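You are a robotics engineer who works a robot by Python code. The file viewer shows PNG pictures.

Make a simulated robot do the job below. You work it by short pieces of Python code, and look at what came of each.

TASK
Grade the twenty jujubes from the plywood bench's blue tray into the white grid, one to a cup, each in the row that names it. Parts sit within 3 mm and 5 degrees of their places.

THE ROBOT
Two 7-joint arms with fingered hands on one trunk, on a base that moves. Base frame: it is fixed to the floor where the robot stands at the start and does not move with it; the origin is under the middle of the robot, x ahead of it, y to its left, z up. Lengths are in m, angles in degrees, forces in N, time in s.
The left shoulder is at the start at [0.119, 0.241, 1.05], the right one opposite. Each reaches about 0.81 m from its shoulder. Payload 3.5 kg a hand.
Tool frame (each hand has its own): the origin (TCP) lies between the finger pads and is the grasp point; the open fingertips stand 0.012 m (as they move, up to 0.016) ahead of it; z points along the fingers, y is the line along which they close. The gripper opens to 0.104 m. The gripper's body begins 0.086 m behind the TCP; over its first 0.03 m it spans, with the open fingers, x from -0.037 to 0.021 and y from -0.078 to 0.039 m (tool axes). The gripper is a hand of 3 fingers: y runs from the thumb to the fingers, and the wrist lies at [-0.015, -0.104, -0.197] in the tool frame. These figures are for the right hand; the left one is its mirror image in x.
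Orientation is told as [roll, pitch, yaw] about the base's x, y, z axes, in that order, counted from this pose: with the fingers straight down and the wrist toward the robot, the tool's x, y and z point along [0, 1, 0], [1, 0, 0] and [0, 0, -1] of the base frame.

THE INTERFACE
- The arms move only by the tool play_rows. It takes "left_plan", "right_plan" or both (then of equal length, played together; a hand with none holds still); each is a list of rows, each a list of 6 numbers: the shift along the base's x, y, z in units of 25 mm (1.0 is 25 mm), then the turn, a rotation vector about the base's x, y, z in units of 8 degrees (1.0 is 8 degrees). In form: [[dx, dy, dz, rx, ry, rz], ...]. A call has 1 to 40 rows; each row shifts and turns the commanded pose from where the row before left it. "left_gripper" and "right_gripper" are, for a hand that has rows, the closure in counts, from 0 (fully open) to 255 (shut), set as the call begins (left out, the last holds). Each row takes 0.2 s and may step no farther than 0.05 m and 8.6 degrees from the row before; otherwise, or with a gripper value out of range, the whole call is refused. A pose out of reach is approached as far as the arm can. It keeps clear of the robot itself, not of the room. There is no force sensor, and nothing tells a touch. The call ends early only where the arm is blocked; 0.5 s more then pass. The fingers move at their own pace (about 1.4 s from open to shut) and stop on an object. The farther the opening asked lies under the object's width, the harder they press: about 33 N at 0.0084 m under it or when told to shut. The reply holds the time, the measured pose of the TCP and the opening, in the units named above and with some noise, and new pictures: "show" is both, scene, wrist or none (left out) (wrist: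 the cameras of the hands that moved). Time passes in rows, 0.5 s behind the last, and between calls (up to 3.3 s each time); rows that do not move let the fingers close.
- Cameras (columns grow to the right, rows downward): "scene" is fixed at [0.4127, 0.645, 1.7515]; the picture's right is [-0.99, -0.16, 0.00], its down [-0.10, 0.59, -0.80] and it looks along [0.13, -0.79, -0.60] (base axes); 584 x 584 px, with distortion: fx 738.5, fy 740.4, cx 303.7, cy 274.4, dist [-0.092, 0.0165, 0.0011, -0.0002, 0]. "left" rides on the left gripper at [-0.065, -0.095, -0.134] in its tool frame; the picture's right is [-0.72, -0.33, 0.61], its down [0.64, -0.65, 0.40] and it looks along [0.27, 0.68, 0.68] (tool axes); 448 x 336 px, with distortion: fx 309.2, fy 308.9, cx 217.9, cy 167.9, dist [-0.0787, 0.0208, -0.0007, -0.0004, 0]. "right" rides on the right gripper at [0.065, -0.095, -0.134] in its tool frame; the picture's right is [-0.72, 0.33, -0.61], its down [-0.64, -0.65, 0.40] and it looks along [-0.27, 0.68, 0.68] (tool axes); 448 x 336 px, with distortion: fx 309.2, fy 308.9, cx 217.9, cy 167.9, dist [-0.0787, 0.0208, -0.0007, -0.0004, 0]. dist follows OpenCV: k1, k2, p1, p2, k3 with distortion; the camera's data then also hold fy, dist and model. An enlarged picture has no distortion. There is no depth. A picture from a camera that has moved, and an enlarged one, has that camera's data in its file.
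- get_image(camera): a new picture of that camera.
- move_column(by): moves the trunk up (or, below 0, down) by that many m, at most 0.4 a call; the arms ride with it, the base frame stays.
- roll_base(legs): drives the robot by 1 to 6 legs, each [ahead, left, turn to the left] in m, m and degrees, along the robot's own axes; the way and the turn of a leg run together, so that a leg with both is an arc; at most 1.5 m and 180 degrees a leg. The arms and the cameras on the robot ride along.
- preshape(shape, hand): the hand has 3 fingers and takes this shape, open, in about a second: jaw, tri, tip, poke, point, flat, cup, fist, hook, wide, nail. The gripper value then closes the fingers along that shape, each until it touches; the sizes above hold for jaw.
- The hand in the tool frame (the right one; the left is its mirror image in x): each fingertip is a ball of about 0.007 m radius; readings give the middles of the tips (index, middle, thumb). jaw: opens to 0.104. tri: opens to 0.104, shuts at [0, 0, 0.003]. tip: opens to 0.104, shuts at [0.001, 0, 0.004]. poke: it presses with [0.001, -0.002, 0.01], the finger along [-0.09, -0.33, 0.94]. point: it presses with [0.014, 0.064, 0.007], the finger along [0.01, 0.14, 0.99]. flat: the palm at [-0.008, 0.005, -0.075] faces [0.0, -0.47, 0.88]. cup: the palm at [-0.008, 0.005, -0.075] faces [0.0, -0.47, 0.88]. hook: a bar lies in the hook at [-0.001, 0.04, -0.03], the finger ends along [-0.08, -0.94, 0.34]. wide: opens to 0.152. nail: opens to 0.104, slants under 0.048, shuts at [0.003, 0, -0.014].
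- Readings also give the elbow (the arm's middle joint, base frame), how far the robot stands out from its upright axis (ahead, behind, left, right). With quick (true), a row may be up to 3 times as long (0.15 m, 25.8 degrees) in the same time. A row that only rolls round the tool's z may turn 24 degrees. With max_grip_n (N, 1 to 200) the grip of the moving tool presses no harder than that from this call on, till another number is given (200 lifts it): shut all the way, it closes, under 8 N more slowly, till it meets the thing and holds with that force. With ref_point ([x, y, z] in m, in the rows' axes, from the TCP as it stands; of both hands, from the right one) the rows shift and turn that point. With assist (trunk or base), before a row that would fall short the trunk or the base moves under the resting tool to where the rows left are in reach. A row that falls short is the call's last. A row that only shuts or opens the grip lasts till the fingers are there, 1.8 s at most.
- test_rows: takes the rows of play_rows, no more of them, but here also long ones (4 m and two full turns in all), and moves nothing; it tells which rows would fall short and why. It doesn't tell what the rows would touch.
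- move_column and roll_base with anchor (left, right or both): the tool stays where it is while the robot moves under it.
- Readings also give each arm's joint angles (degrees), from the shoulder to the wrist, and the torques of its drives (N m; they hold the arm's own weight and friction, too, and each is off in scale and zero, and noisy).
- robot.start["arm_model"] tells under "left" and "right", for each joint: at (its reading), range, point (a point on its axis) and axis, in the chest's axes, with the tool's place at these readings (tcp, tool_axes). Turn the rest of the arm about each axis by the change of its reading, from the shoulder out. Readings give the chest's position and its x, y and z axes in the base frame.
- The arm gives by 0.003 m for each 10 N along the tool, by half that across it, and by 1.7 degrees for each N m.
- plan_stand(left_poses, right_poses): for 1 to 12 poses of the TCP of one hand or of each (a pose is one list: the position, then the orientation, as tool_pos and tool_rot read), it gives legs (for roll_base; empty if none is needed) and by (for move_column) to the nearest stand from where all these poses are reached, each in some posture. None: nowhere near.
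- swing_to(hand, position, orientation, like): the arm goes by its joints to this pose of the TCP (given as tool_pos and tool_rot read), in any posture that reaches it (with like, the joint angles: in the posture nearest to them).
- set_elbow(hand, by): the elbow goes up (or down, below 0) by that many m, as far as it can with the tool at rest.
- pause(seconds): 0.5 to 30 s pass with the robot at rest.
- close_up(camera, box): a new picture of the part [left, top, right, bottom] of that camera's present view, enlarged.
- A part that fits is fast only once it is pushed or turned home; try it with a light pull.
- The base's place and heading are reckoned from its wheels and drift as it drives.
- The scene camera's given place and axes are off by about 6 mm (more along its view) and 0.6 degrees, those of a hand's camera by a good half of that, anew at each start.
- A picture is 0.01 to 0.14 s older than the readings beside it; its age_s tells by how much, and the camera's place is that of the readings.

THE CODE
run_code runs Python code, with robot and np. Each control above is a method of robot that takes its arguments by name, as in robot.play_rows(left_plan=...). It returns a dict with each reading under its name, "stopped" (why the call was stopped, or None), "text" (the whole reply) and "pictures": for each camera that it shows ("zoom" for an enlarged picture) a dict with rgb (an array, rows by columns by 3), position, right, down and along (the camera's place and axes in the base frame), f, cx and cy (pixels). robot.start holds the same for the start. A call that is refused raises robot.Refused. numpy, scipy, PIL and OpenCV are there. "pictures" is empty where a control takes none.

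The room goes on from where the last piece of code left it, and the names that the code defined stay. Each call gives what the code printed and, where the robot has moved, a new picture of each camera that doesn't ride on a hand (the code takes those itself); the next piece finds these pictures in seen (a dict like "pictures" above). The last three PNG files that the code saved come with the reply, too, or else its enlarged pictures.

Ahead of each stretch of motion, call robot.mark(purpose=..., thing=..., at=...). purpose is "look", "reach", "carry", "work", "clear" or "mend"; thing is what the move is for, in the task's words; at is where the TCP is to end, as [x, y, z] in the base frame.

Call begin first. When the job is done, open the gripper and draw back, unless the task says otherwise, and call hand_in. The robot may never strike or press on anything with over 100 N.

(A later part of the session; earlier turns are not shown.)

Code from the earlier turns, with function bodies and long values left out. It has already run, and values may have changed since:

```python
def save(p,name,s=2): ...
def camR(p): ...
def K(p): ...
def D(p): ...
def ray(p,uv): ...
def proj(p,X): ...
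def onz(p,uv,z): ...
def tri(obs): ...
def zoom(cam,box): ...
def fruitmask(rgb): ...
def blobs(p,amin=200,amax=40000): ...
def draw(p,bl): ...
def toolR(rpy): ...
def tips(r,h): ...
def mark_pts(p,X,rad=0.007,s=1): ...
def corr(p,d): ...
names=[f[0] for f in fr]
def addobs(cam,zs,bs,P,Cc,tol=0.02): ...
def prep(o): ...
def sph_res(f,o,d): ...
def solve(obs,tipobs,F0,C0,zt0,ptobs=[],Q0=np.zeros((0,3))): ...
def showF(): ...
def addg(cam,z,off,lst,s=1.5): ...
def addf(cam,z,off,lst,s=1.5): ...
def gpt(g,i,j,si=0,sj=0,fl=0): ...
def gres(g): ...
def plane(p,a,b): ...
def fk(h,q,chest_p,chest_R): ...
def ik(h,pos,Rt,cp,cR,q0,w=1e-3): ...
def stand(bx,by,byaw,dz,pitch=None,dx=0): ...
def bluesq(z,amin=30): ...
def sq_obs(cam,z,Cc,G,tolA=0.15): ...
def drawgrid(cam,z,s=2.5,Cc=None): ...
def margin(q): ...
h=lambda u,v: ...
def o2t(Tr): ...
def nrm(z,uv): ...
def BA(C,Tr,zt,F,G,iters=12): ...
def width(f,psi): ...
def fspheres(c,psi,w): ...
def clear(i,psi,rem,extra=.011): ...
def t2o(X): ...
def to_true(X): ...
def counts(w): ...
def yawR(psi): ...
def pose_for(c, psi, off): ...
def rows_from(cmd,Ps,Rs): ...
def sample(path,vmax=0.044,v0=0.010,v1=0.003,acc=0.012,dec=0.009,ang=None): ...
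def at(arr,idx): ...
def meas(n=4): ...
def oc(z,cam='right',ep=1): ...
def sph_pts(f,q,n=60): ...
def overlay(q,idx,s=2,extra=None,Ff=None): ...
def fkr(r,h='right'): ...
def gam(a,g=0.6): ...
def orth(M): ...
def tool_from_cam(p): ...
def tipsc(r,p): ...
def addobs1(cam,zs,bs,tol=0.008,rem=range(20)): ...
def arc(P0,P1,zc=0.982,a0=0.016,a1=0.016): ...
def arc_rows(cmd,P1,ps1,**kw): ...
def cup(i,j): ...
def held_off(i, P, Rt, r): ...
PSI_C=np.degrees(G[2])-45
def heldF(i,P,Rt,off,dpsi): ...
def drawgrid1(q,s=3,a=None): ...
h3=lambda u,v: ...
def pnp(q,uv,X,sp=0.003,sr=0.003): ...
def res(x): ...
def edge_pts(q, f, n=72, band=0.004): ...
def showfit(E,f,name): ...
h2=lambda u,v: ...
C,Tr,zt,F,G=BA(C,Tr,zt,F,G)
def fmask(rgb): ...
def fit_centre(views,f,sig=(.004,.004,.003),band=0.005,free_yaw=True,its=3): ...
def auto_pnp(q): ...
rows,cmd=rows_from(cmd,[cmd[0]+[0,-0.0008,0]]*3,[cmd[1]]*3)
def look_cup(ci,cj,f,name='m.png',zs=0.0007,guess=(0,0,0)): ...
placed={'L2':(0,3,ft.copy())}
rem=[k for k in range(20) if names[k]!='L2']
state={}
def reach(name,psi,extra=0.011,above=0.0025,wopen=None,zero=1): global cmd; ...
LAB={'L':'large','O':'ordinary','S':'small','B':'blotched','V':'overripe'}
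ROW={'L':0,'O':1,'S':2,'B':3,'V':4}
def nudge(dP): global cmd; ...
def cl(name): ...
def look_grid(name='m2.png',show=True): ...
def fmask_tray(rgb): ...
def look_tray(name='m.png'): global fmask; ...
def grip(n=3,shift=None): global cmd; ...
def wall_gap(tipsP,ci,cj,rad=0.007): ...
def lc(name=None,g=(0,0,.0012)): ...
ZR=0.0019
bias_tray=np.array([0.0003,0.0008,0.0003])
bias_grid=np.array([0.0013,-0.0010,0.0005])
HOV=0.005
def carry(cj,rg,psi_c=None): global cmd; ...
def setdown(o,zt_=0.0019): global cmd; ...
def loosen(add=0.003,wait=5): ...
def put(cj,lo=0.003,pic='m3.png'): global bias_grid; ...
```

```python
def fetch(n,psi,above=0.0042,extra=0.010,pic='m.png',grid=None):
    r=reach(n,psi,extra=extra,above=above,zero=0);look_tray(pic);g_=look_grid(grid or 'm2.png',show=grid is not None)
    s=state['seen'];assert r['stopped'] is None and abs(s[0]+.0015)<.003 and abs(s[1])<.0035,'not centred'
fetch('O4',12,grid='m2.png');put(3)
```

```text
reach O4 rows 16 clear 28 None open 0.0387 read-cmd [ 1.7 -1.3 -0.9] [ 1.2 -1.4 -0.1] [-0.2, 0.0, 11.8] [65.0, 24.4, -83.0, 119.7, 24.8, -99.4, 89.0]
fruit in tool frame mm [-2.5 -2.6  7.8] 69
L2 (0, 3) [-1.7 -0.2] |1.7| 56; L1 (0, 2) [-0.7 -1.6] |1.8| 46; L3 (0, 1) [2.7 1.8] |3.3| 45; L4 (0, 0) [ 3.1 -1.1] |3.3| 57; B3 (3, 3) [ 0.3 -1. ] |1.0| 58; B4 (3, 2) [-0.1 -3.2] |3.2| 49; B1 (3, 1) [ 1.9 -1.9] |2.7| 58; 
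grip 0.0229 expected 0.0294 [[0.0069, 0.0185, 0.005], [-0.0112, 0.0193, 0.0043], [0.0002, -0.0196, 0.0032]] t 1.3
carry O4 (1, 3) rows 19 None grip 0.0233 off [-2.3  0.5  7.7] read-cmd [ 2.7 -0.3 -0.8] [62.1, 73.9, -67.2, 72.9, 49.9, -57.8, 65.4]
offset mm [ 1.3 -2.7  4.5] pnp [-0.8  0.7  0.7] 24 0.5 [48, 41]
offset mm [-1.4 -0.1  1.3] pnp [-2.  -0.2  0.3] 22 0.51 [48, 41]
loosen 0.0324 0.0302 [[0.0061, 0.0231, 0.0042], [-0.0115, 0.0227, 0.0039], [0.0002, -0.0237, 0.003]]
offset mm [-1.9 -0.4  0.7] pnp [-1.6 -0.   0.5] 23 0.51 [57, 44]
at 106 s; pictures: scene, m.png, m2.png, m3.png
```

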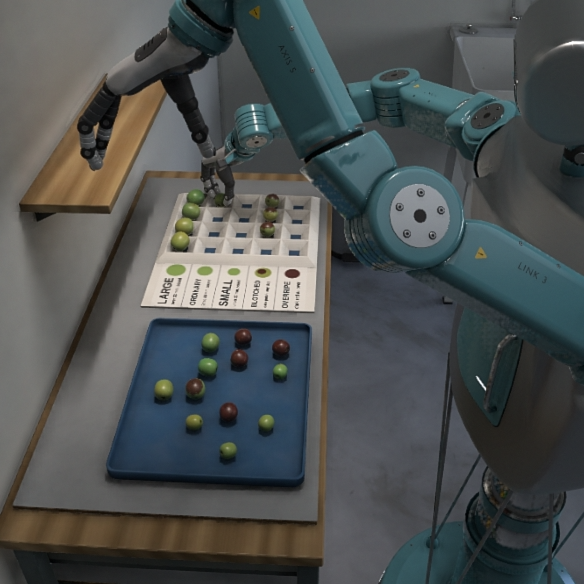

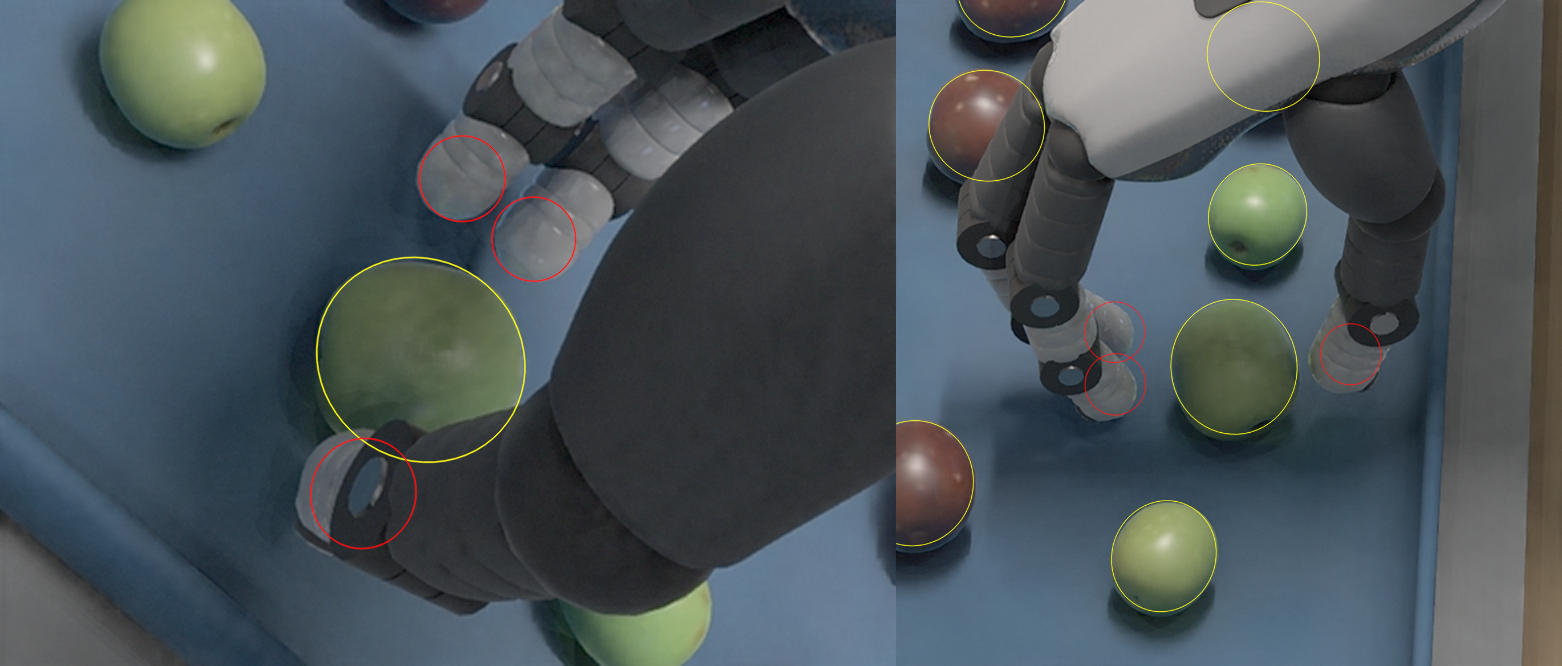

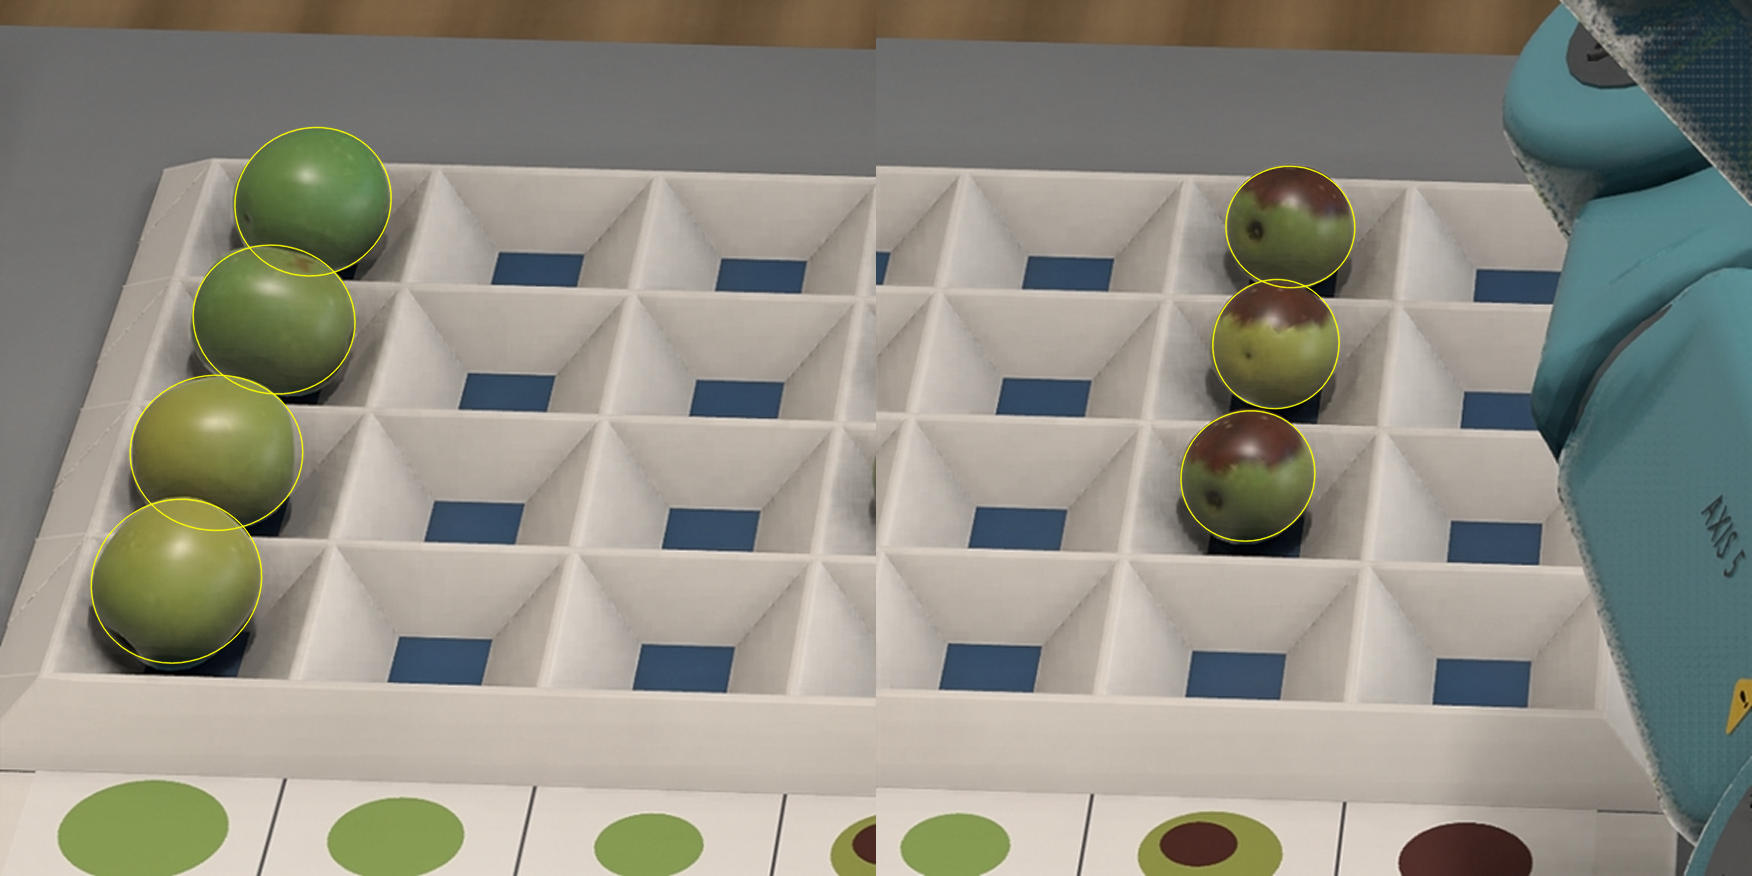

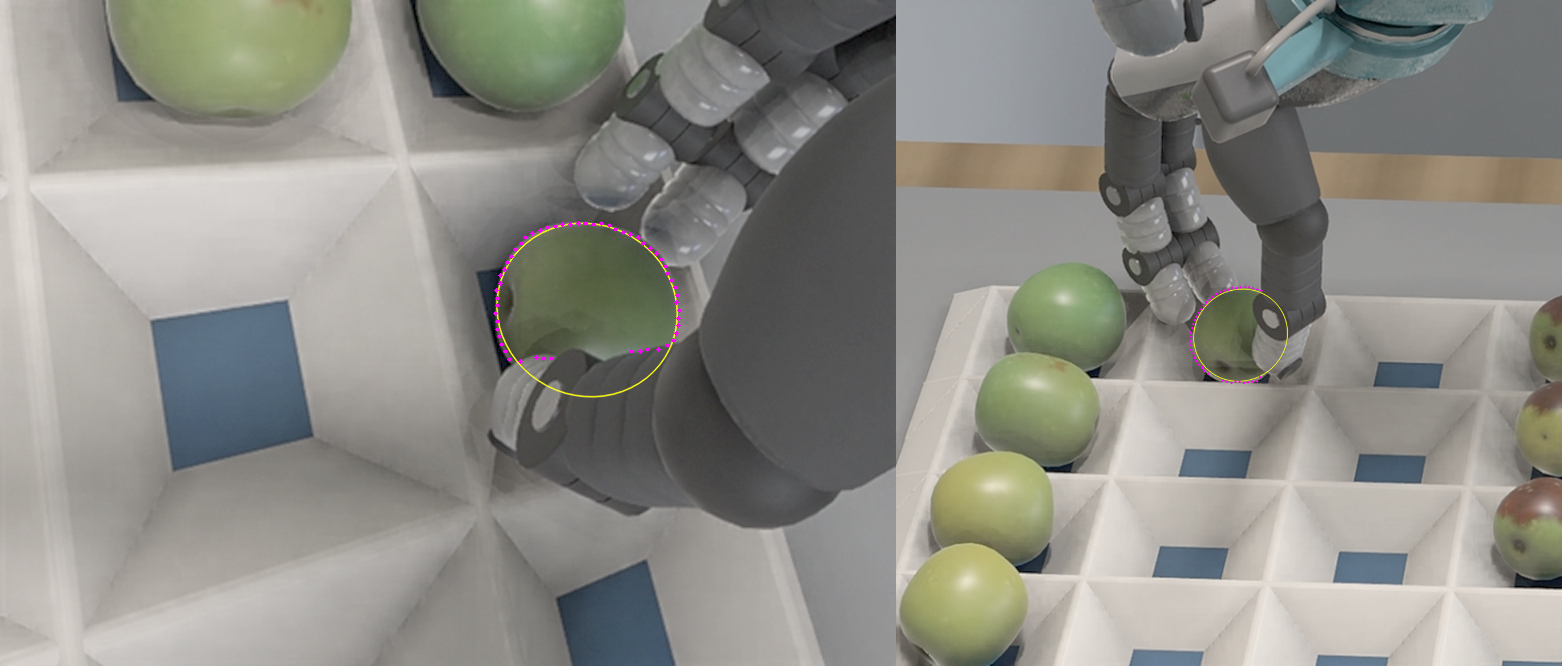

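```python
HV={}
def survey(pic=None,skip=None):
    Zh=zoom('right',[0,40,300,336]);q=oc(Zh);d,n,e=auto_pnp(q)
    if d is None or n<12: print('no pnp');return
    q=corr(q,d);fs=[]
    for nm,(ci,cj,f) in placed.items():
        if nm==(skip or state['name']): continue
        g=f.copy();g[:3]=cup(ci,cj)+[0,0,f[5]+0.0016];v=g[:3]-q['position']
        if v@q['along']/np.linalg.norm(v)<0.65: continue
        if len(edge_pts(q,g,band=0.007))<40: continue
        ff,E=fit_centre([q],g,sig=(.005,.005,.0001),band=0.007)
        if len(E[0][1])<48: continue
        HV.setdefault(nm,[]).append(q);fs.append(ff)
        print(' hand view',nm,np.round((ff[:2]-g[:2])*1000,1),len(E[0][1]),end=';')
    print()
    if pic: save(gam(drawgrid1(q,3,overlay(q,[],3,None,fs)),0.8),pic,1)
survey('m2.png')
def put(cj,lo=0.003,pic='m3.png'):
    global bias_grid
    rg=grip(2);r=carry(cj,rg)
    assert r['stopped'] is None and r['right_grip_width']>2*state['f'][5]-0.009,'lost?'
    o=lc(pic,(0,0,ZR+HOV))
    assert np.hypot(*o[:2])<0.005 and abs(o[2]-ZR-HOV)<0.003,'unexpected'
    bias_grid-=np.array([.4,.4,.3])*(o-[0,0,ZR+HOV])
    o[2]=0.7*o[2]+0.3*(ZR+HOV);o[:2]*=0.7
    setdown(o);o=lc(pic,(0,0,ZR))
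    assert np.hypot(*o[:2])<0.002 and o[2]<0.0036,'off the middle'
    loosen(lo);o=lc(pic,(0,0,ZR));survey()
    assert np.hypot(*o[:2])<0.0024,'rolled'
bias_tray=np.array([-0.0005,0.0005,0.0003])
fetch('O1',-5);put(2)
```

```text
hand view L2 [-1.5 -1. ] 70; hand view L1 [-0.9 -2.3] 72;
reach O1 rows 16 clear 15 None open 0.0373 read-cmd [-0.8 -1.3 -0.3] [-0.5 -0.8 -1.1] [0.1, 0.1, -5.2] [66.3, 37.9, -75.3, 107.0, 29.8, -89.4, 85.4]
fruit in tool frame mm [-1.7  1.   6.8] 68
L2 (0, 3) [-1.7 -0.1] |1.7| 56; L1 (0, 2) [-0.7 -1.7] |1.8| 46; L3 (0, 1) [2.7 2. ] |3.4| 45; L4 (0, 0) [ 3.1 -1.3] |3.3| 57; B3 (3, 3) [ 1.1 -1.8] |2.1| 67; B4 (3, 2) [ 0.4 -3.2] |3.2| 19; B1 (3, 1) [0. 0.] |0.0| 0; O4 (1, 3) [-2.4  1. ] |2.6| 72; 
grip 0.0226 expected 0.0292 [[0.0067, 0.0164, 0.0039], [-0.0107, 0.017, 0.0036], [0.0002, -0.0215, 0.0031]] t 1.1
carry O1 (1, 2) rows 15 None grip 0.023 off [-1.7 -1.5  7.7] read-cmd [ 0.2 -1.6 -0.4] [60.3, 72.4, -64.4, 82.3, 45.2, -65.7, 73.1]
offset mm [ 1.3 -1.2  9.9] pnp [ 0.9  0.  -0.7] 39 0.43 [55, 43]
offset mm [-0.1 -0.1  2. ] pnp [-0.3 -0.1  0.1] 38 0.4 [54, 44]
loosen 0.0322 0.0313 [[0.0062, 0.0221, 0.0042], [-0.0116, 0.0222, 0.0043], [0.0004, -0.0245, 0.0026]]
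offset mm [-2.6 -2.5  1.6] pnp [-1.3  0.4  1. ] 41 0.46 [52, 39]
 hand view L1 [-0.6 -1.9] 61; hand view L3 [2.4 0.3] 72;
Traceback (most recent call last):
  File "code55", line 32, in <module>
    fetch('O1',-5);put(2)
                   ~~~^^^
  File "code55", line 30, in put
    assert np.hypot(*o[:2])<0.0024,'rolled'
           ^^^^^^^^^^^^^^^^^^^^^^^
AssertionError: rolled
at 118 s; pictures: scene, m2.png, m.png, m3.png
```

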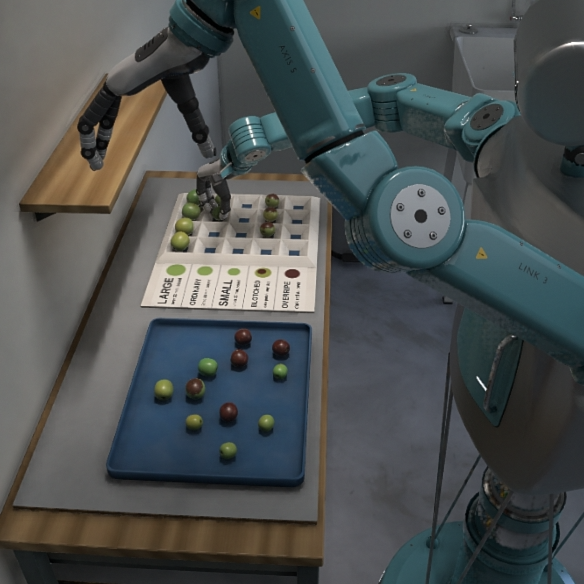

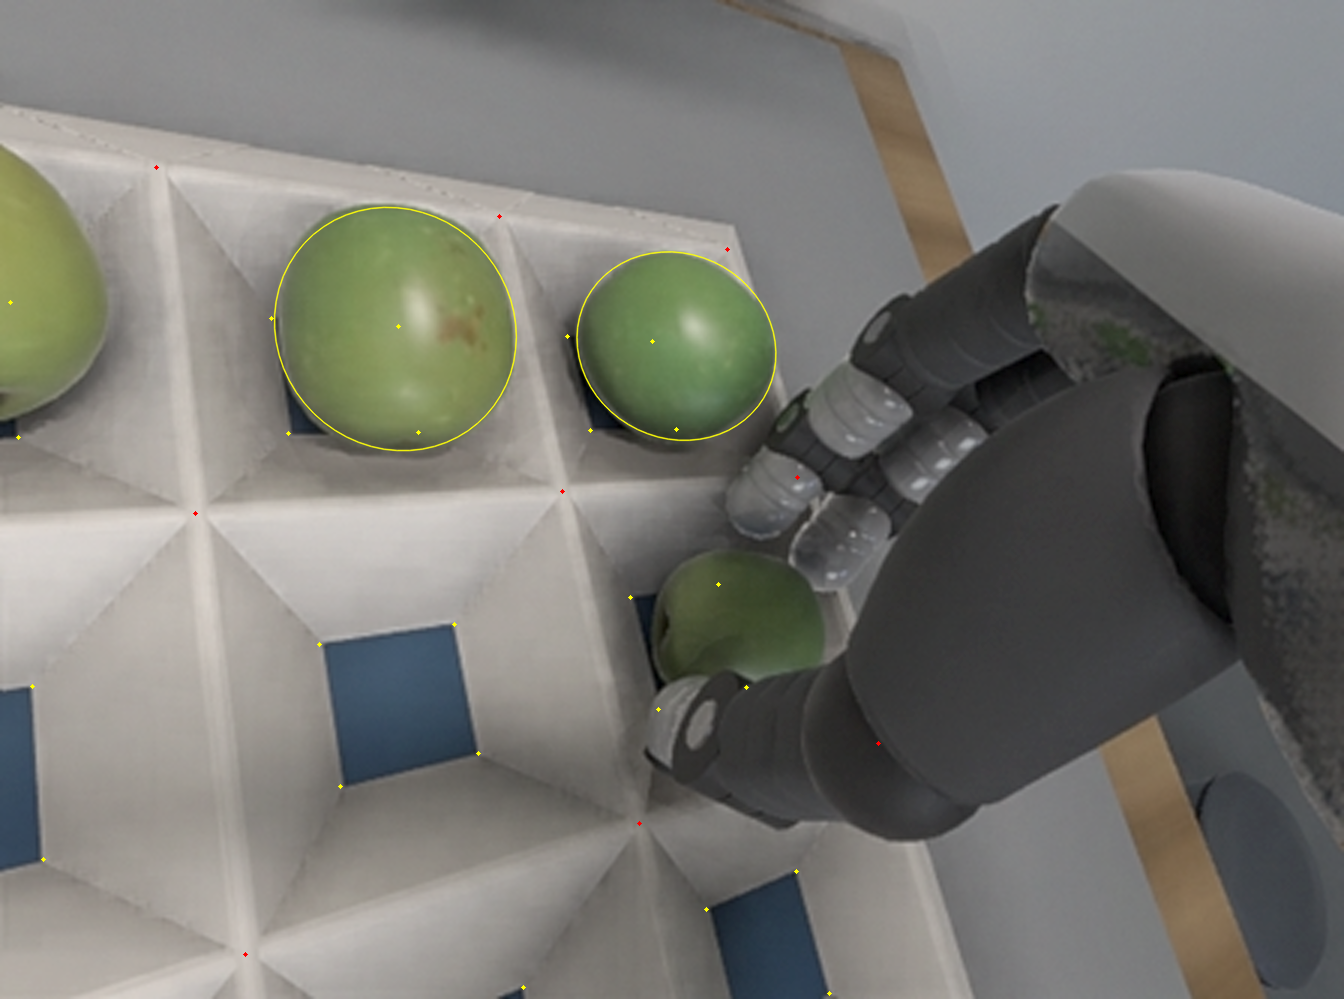

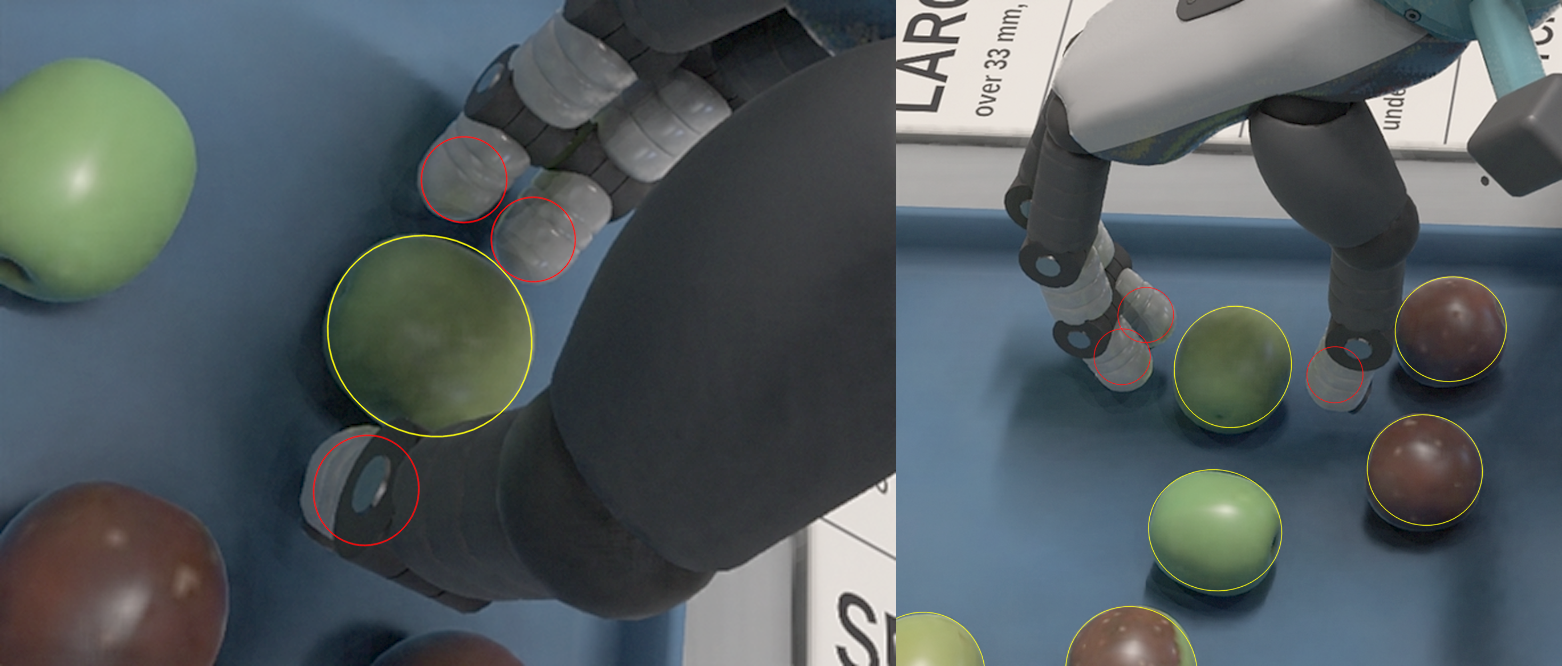

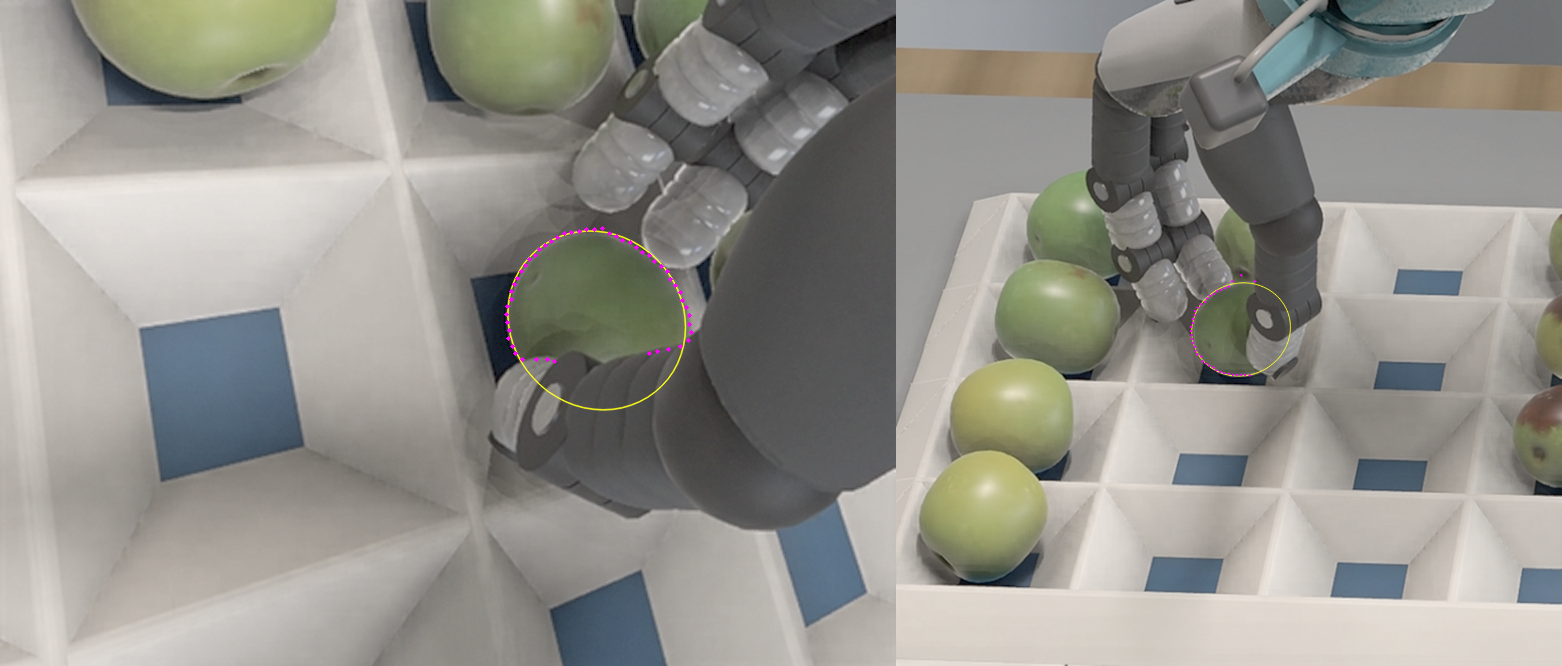

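```python
o=lc('m3.png',(-.002,-.002,.002))
Zx=zoom('right',[150,170,270,290]);save(gam(Zx['rgb']),'m.png',2)
```

```text
offset mm [-4.1 -3.6  1.7] pnp [-1.4  0.4  1. ] 42 0.43 [46, 34]
at 118 s; pictures: m3.png, m.png
```

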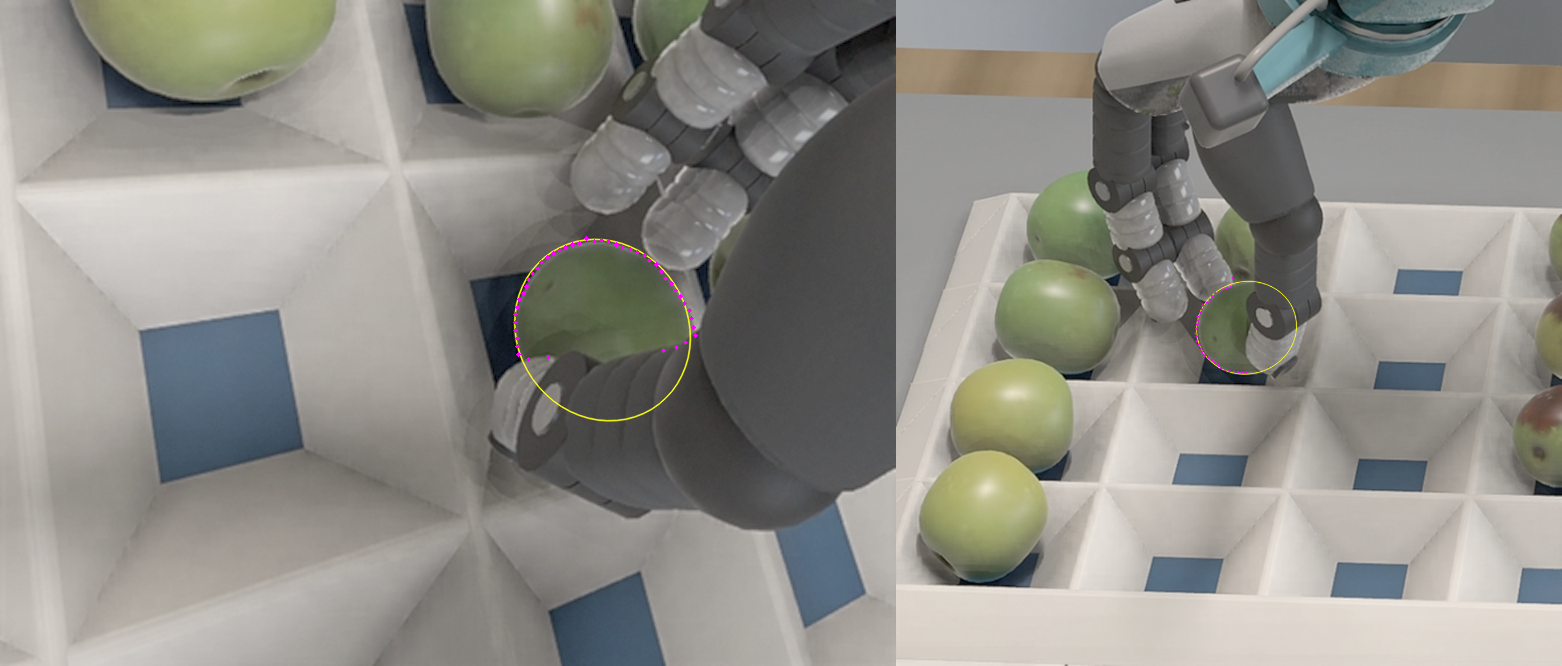

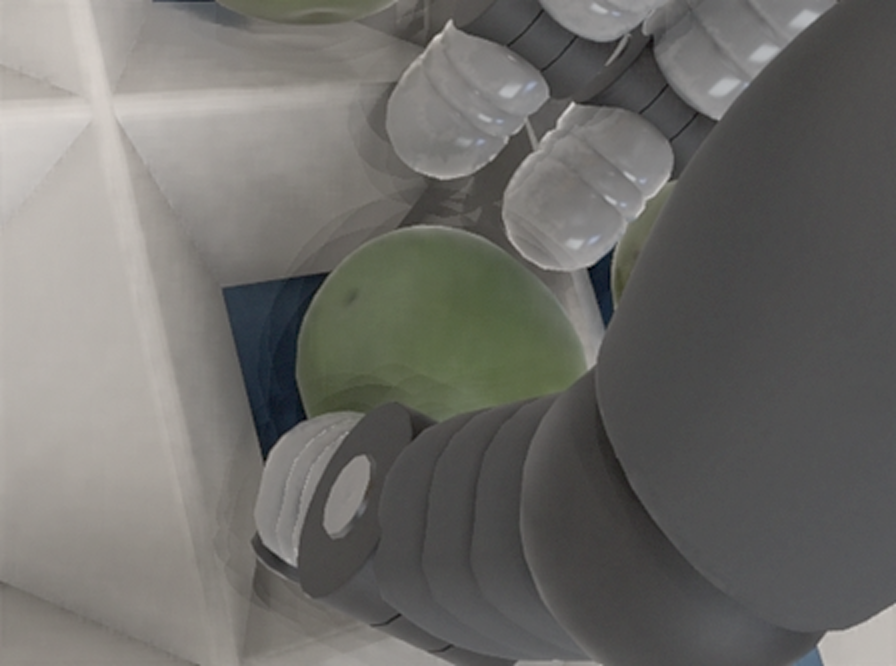

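```python
def contact_open(i,above):
    R_=F[i,5]+.007;return np.sqrt(R_**2-above**2)+np.sqrt(R_**2-above**2-.0085**2)-.014
def loosen(add=0.0012,wait=3):
    w=contact_open(state['i'],state['off'][2]-0.0035)+add
    robot.mark(purpose='clear',thing=LAB[state['name'][0]]+' jujube',at=[float(x) for x in cmd[0]])
    r=robot.play_rows(right_plan=[[0.]*6]*(1+wait),right_gripper=counts(w))
    placed[state['name']]=state['cup']+(state['f'],)
    print('loosen',round(w,4),r['right_grip_width'],r['right_fingertips']);return r
def setdown(o,zt_=0.0019,n=1):
    global cmd
    dP=np.array([-o[0],-o[1],zt_-o[2]])
    rows,cmd=rows_from(cmd,[cmd[0]+dP*[1,1,.65],cmd[0]+dP],[cmd[1]]*2);return robot.play_rows(right_plan=rows,max_grip_n=n)
robot.mark(purpose='mend',thing='ordinary jujube that rolled off the middle of its cup',at=[float(x) for x in cmd[0]])
sh=np.array([-0.0035,0,-0.0012]);state['off']=state['off']-sh
rows,cmd=rows_from(cmd,[cmd[0]+cmd[1]@sh],[cmd[1]]);robot.play_rows(right_plan=rows)
rg=grip(2);o=lc('m.png',(-.003,-.003,.002))
rows,cmd=rows_from(cmd,[cmd[0]-np.r_[o[:2]*.45,-.0008],cmd[0]-np.r_[o[:2]*.85,-.0008],cmd[0]-np.r_[o[:2]*.85,0]],[cmd[1]]*3);robot.play_rows(right_plan=rows,max_grip_n=1)
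o=lc('m2.png',(0,0,.002))
```

```text
grip 0.0217 expected 0.0292 [[0.0064, 0.0143, 0.0041], [-0.0105, 0.0173, 0.0027], [-0.0004, -0.0216, 0.0032]] t 5.5
offset mm [-4.8 -3.2  1.7] pnp [-0.9 -0.6  0.7] 42 0.39 [46, 37]
offset mm [-1.4 -2.2  1.4] pnp [-0.5 -0.7  1.8] 38 0.43 [41, 34]
at 121 s; pictures: scene, m.png, m2.png
```

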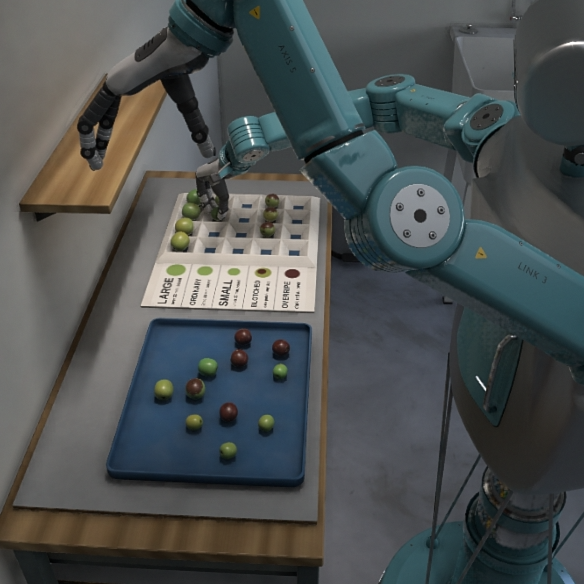

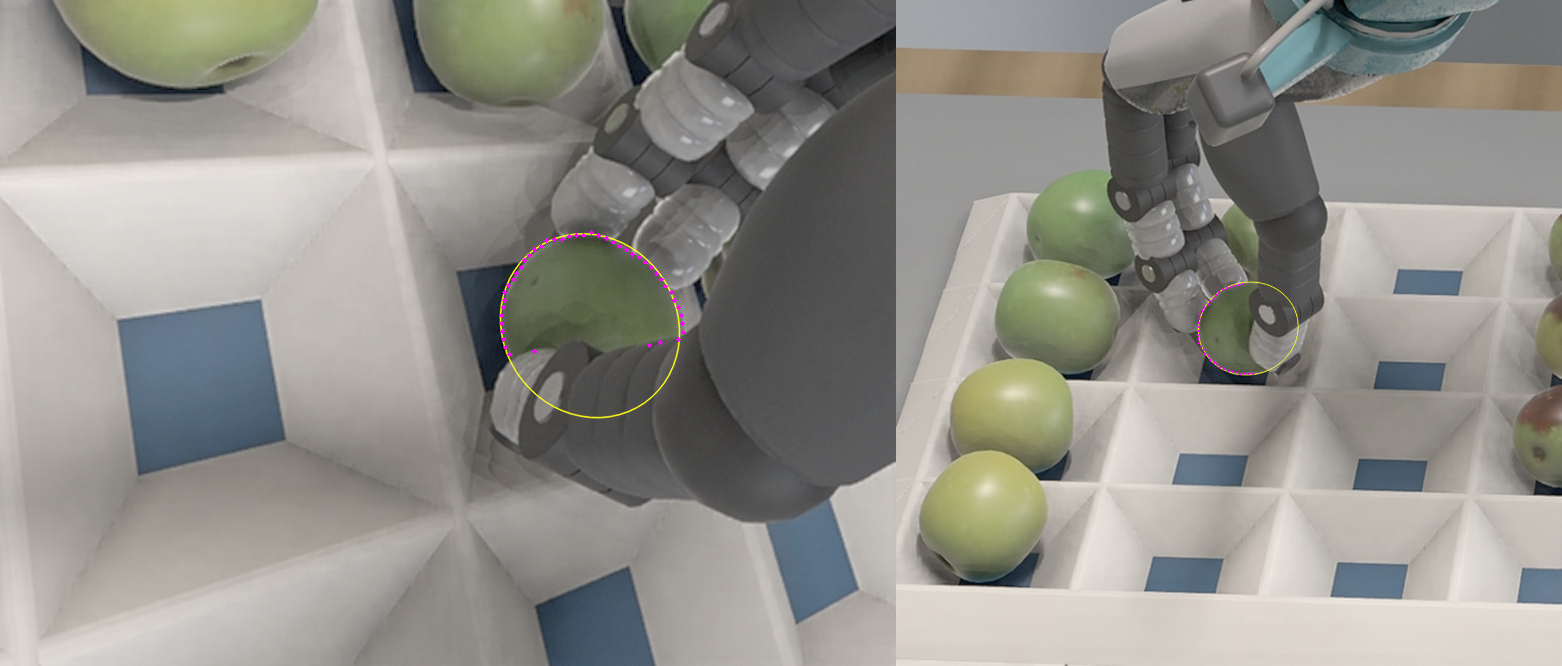

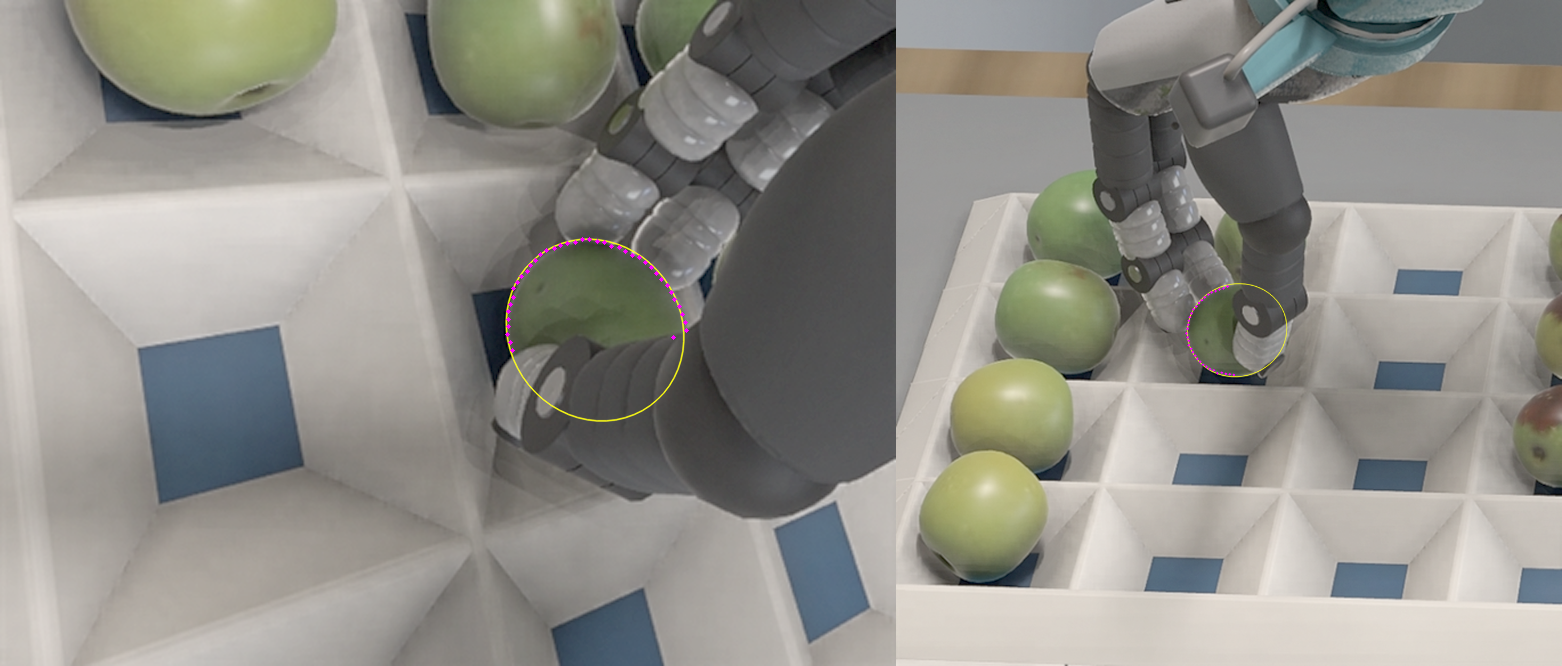

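```python
nudge([0.0016,0.0024,0.0002]);o=lc('m.png',(0,0,.002))
loosen();o=lc('m2.png',(0,0,.002))
```

```text
offset mm [-0.8 -0.4  1.6] pnp [0.  1.6 0.7] 40 0.38 [42, 33]
loosen 0.0272 0.0281 [[0.0057, 0.0159, 0.0036], [-0.0105, 0.0203, 0.0042], [-0.0004, -0.0255, 0.0028]]
offset mm [-2.  -1.4  1.8] pnp [-1.8 -0.1  0.7] 37 0.46 [44, 33]
at 123 s; pictures: scene, m.png, m2.png
```

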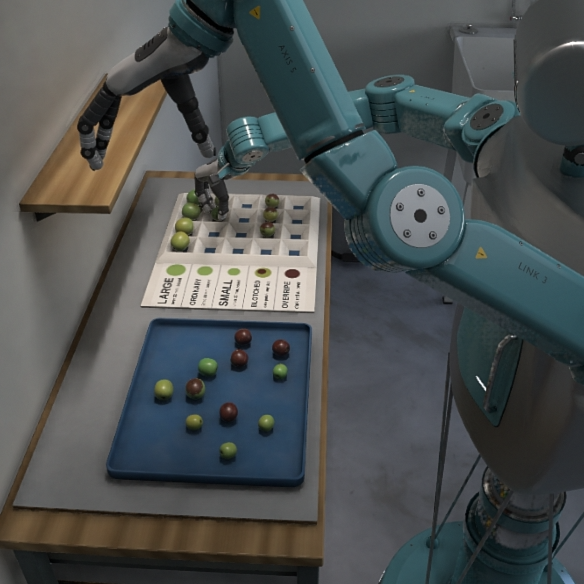

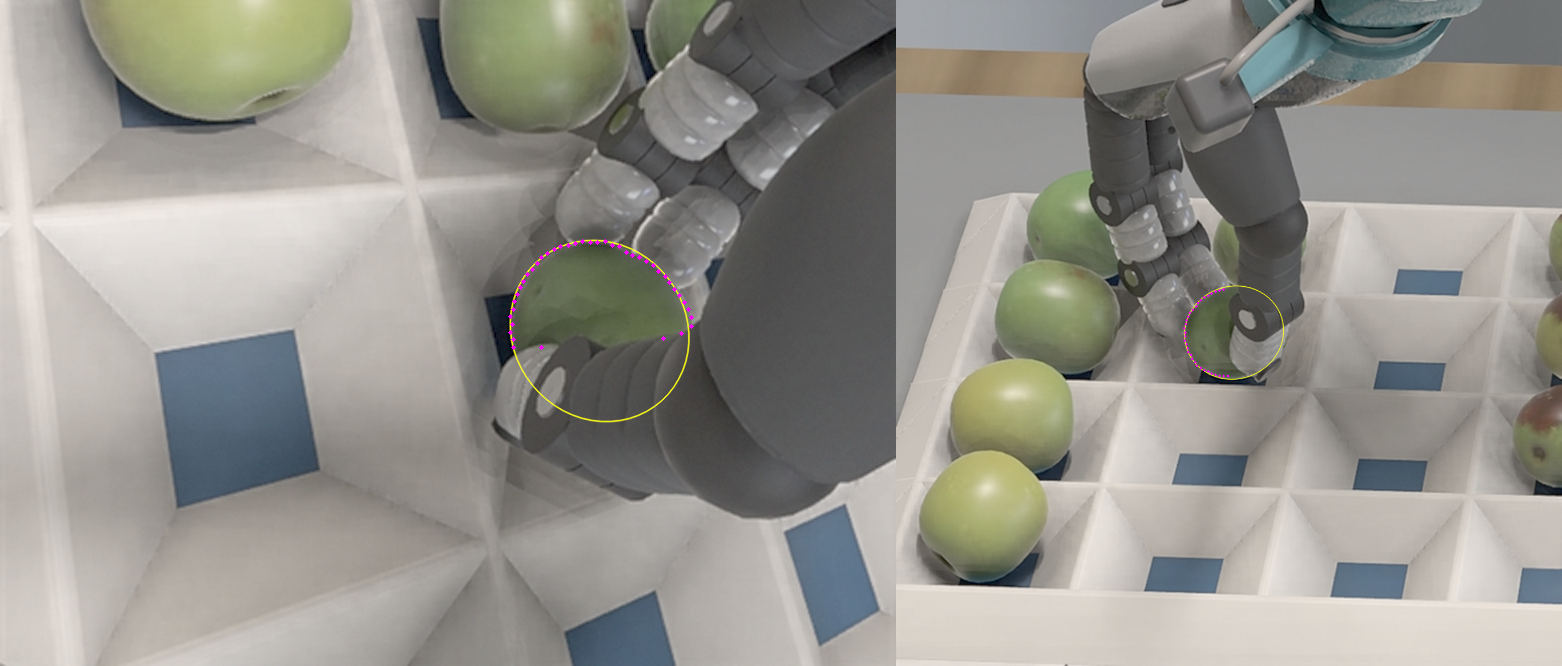

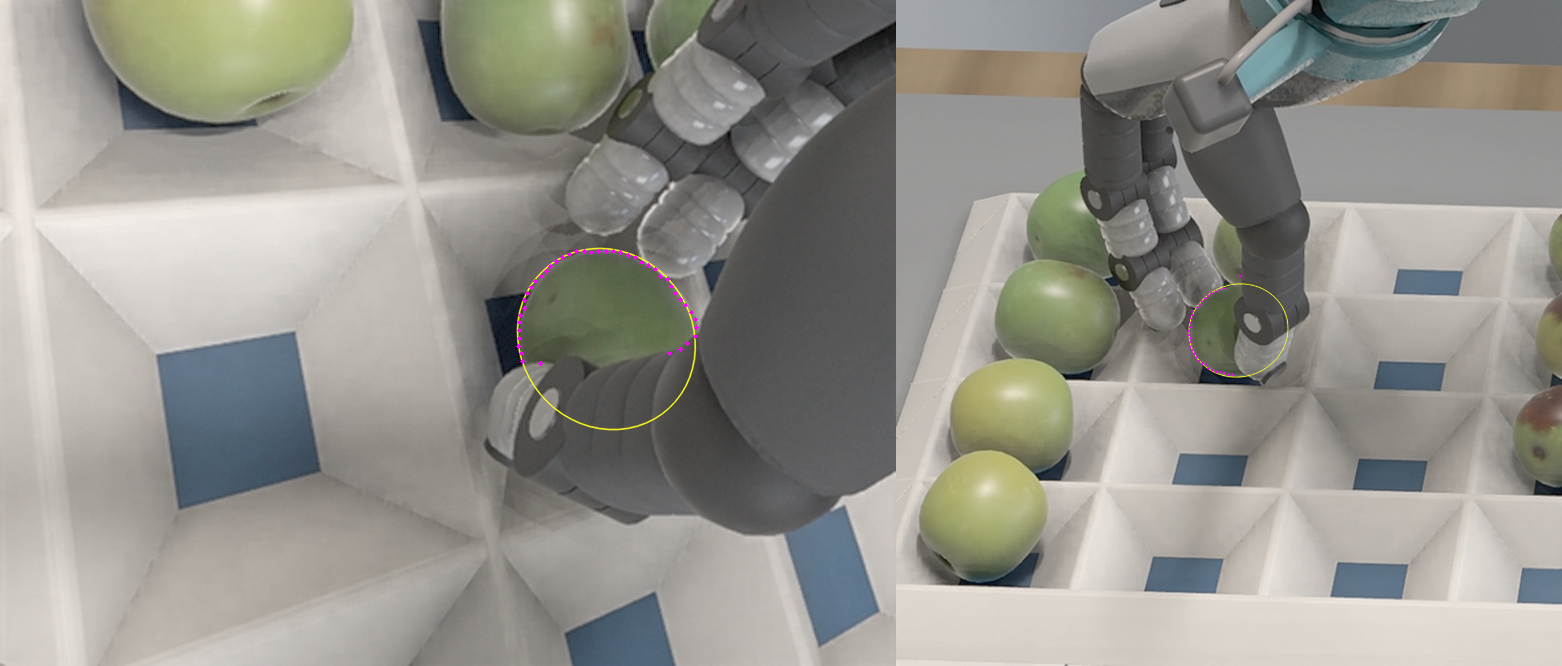

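```python
o=lc('m2.png',(-.002,-.001,.002));print(robot.get_image(camera='right')['text'])
```

```text
offset mm [-4.8 -0.7  2.3] pnp [-1.8 -0.2  0.8] 39 0.45 [38, 28]
taken
at 124 s; pictures: m2.png
```

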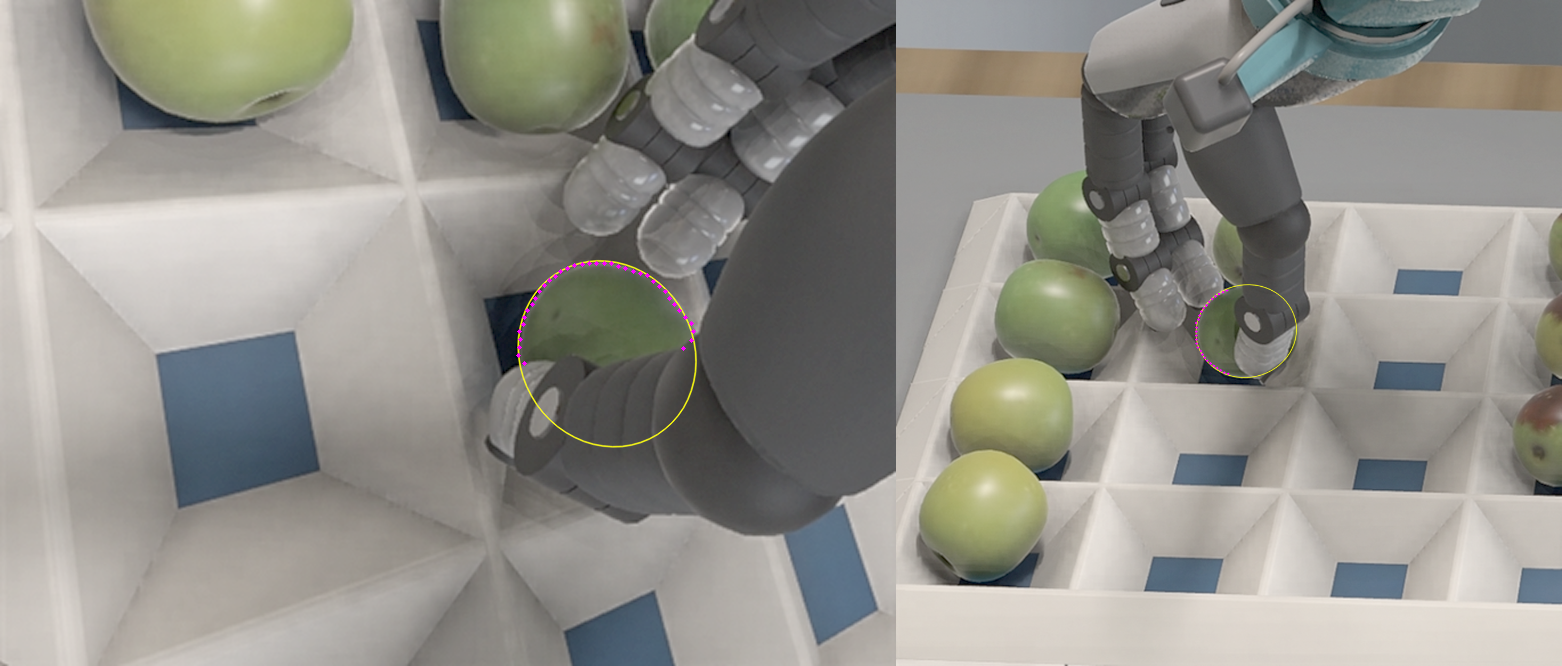

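```python
def tool_xy(o): return (cmd[1].T@np.r_[o[0],o[1],0])[:2]
def ball_in_tool(f):
    Zh=zoom('right',[130,140,290,310]);q=corr(Zh,C['right']);P,Rt=tool_from_cam(Zh)
    g=f.copy();g[:3]=P+Rt@np.array([-.004,-.002,state['off'][2]]);ff,E=fit_centre([q],g,sig=(.005,.005,.0002),band=0.007)
    return Rt.T@(ff[:3]-P)
b=ball_in_tool(state['f']);print(b,state['off'])
sh=np.array([b[0]+0.0022,b[1]+0.001,0.0005]);print(sh);state['off'][2]-=sh[2]
robot.mark(purpose='mend',thing='ordinary jujube that rolled off the middle of its cup',at=[float(x) for x in cmd[0]])
rows,cmd=rows_from(cmd,[cmd[0]+cmd[1]@sh*.5,cmd[0]+cmd[1]@sh],[cmd[1]]*2);robot.play_rows(right_plan=rows,right_gripper=counts(0.032))
rg=grip(2);o=lc('m.png',(-.003,-.001,.002));print(ball_in_tool(state['f']))
d_=-np.r_[o[:2]-[.0005,.0005],0]
rows,cmd=rows_from(cmd,[cmd[0]+d_*.2+[0,0,.002],cmd[0]+d_+[0,0,.002],cmd[0]+d_+[0,0,.0004]],[cmd[1]]*3);robot.play_rows(right_plan=rows)
o=lc('m2.png',(0,0,.002))
```

```text
[-0.0096 -0.0048  0.0089] [ 0.0018 -0.0015  0.0089]
[-0.0074 -0.0038  0.0005]
grip 0.0231 expected 0.0292 [[0.0059, 0.0167, 0.0036], [-0.0117, 0.0165, 0.004], [0.0005, -0.0228, 0.0024]] t 12.0
offset mm [-5.1 -0.4  1.6] pnp [ 0.   0.7 -0.1] 42 0.39 [52, 42]
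[-0.0018 -0.0011  0.0084]
offset mm [0.6 0.8 1.7] pnp [-0.3 -0.2 -0.1] 39 0.51 [52, 43]
at 127 s; pictures: scene, m.png, m2.png
```

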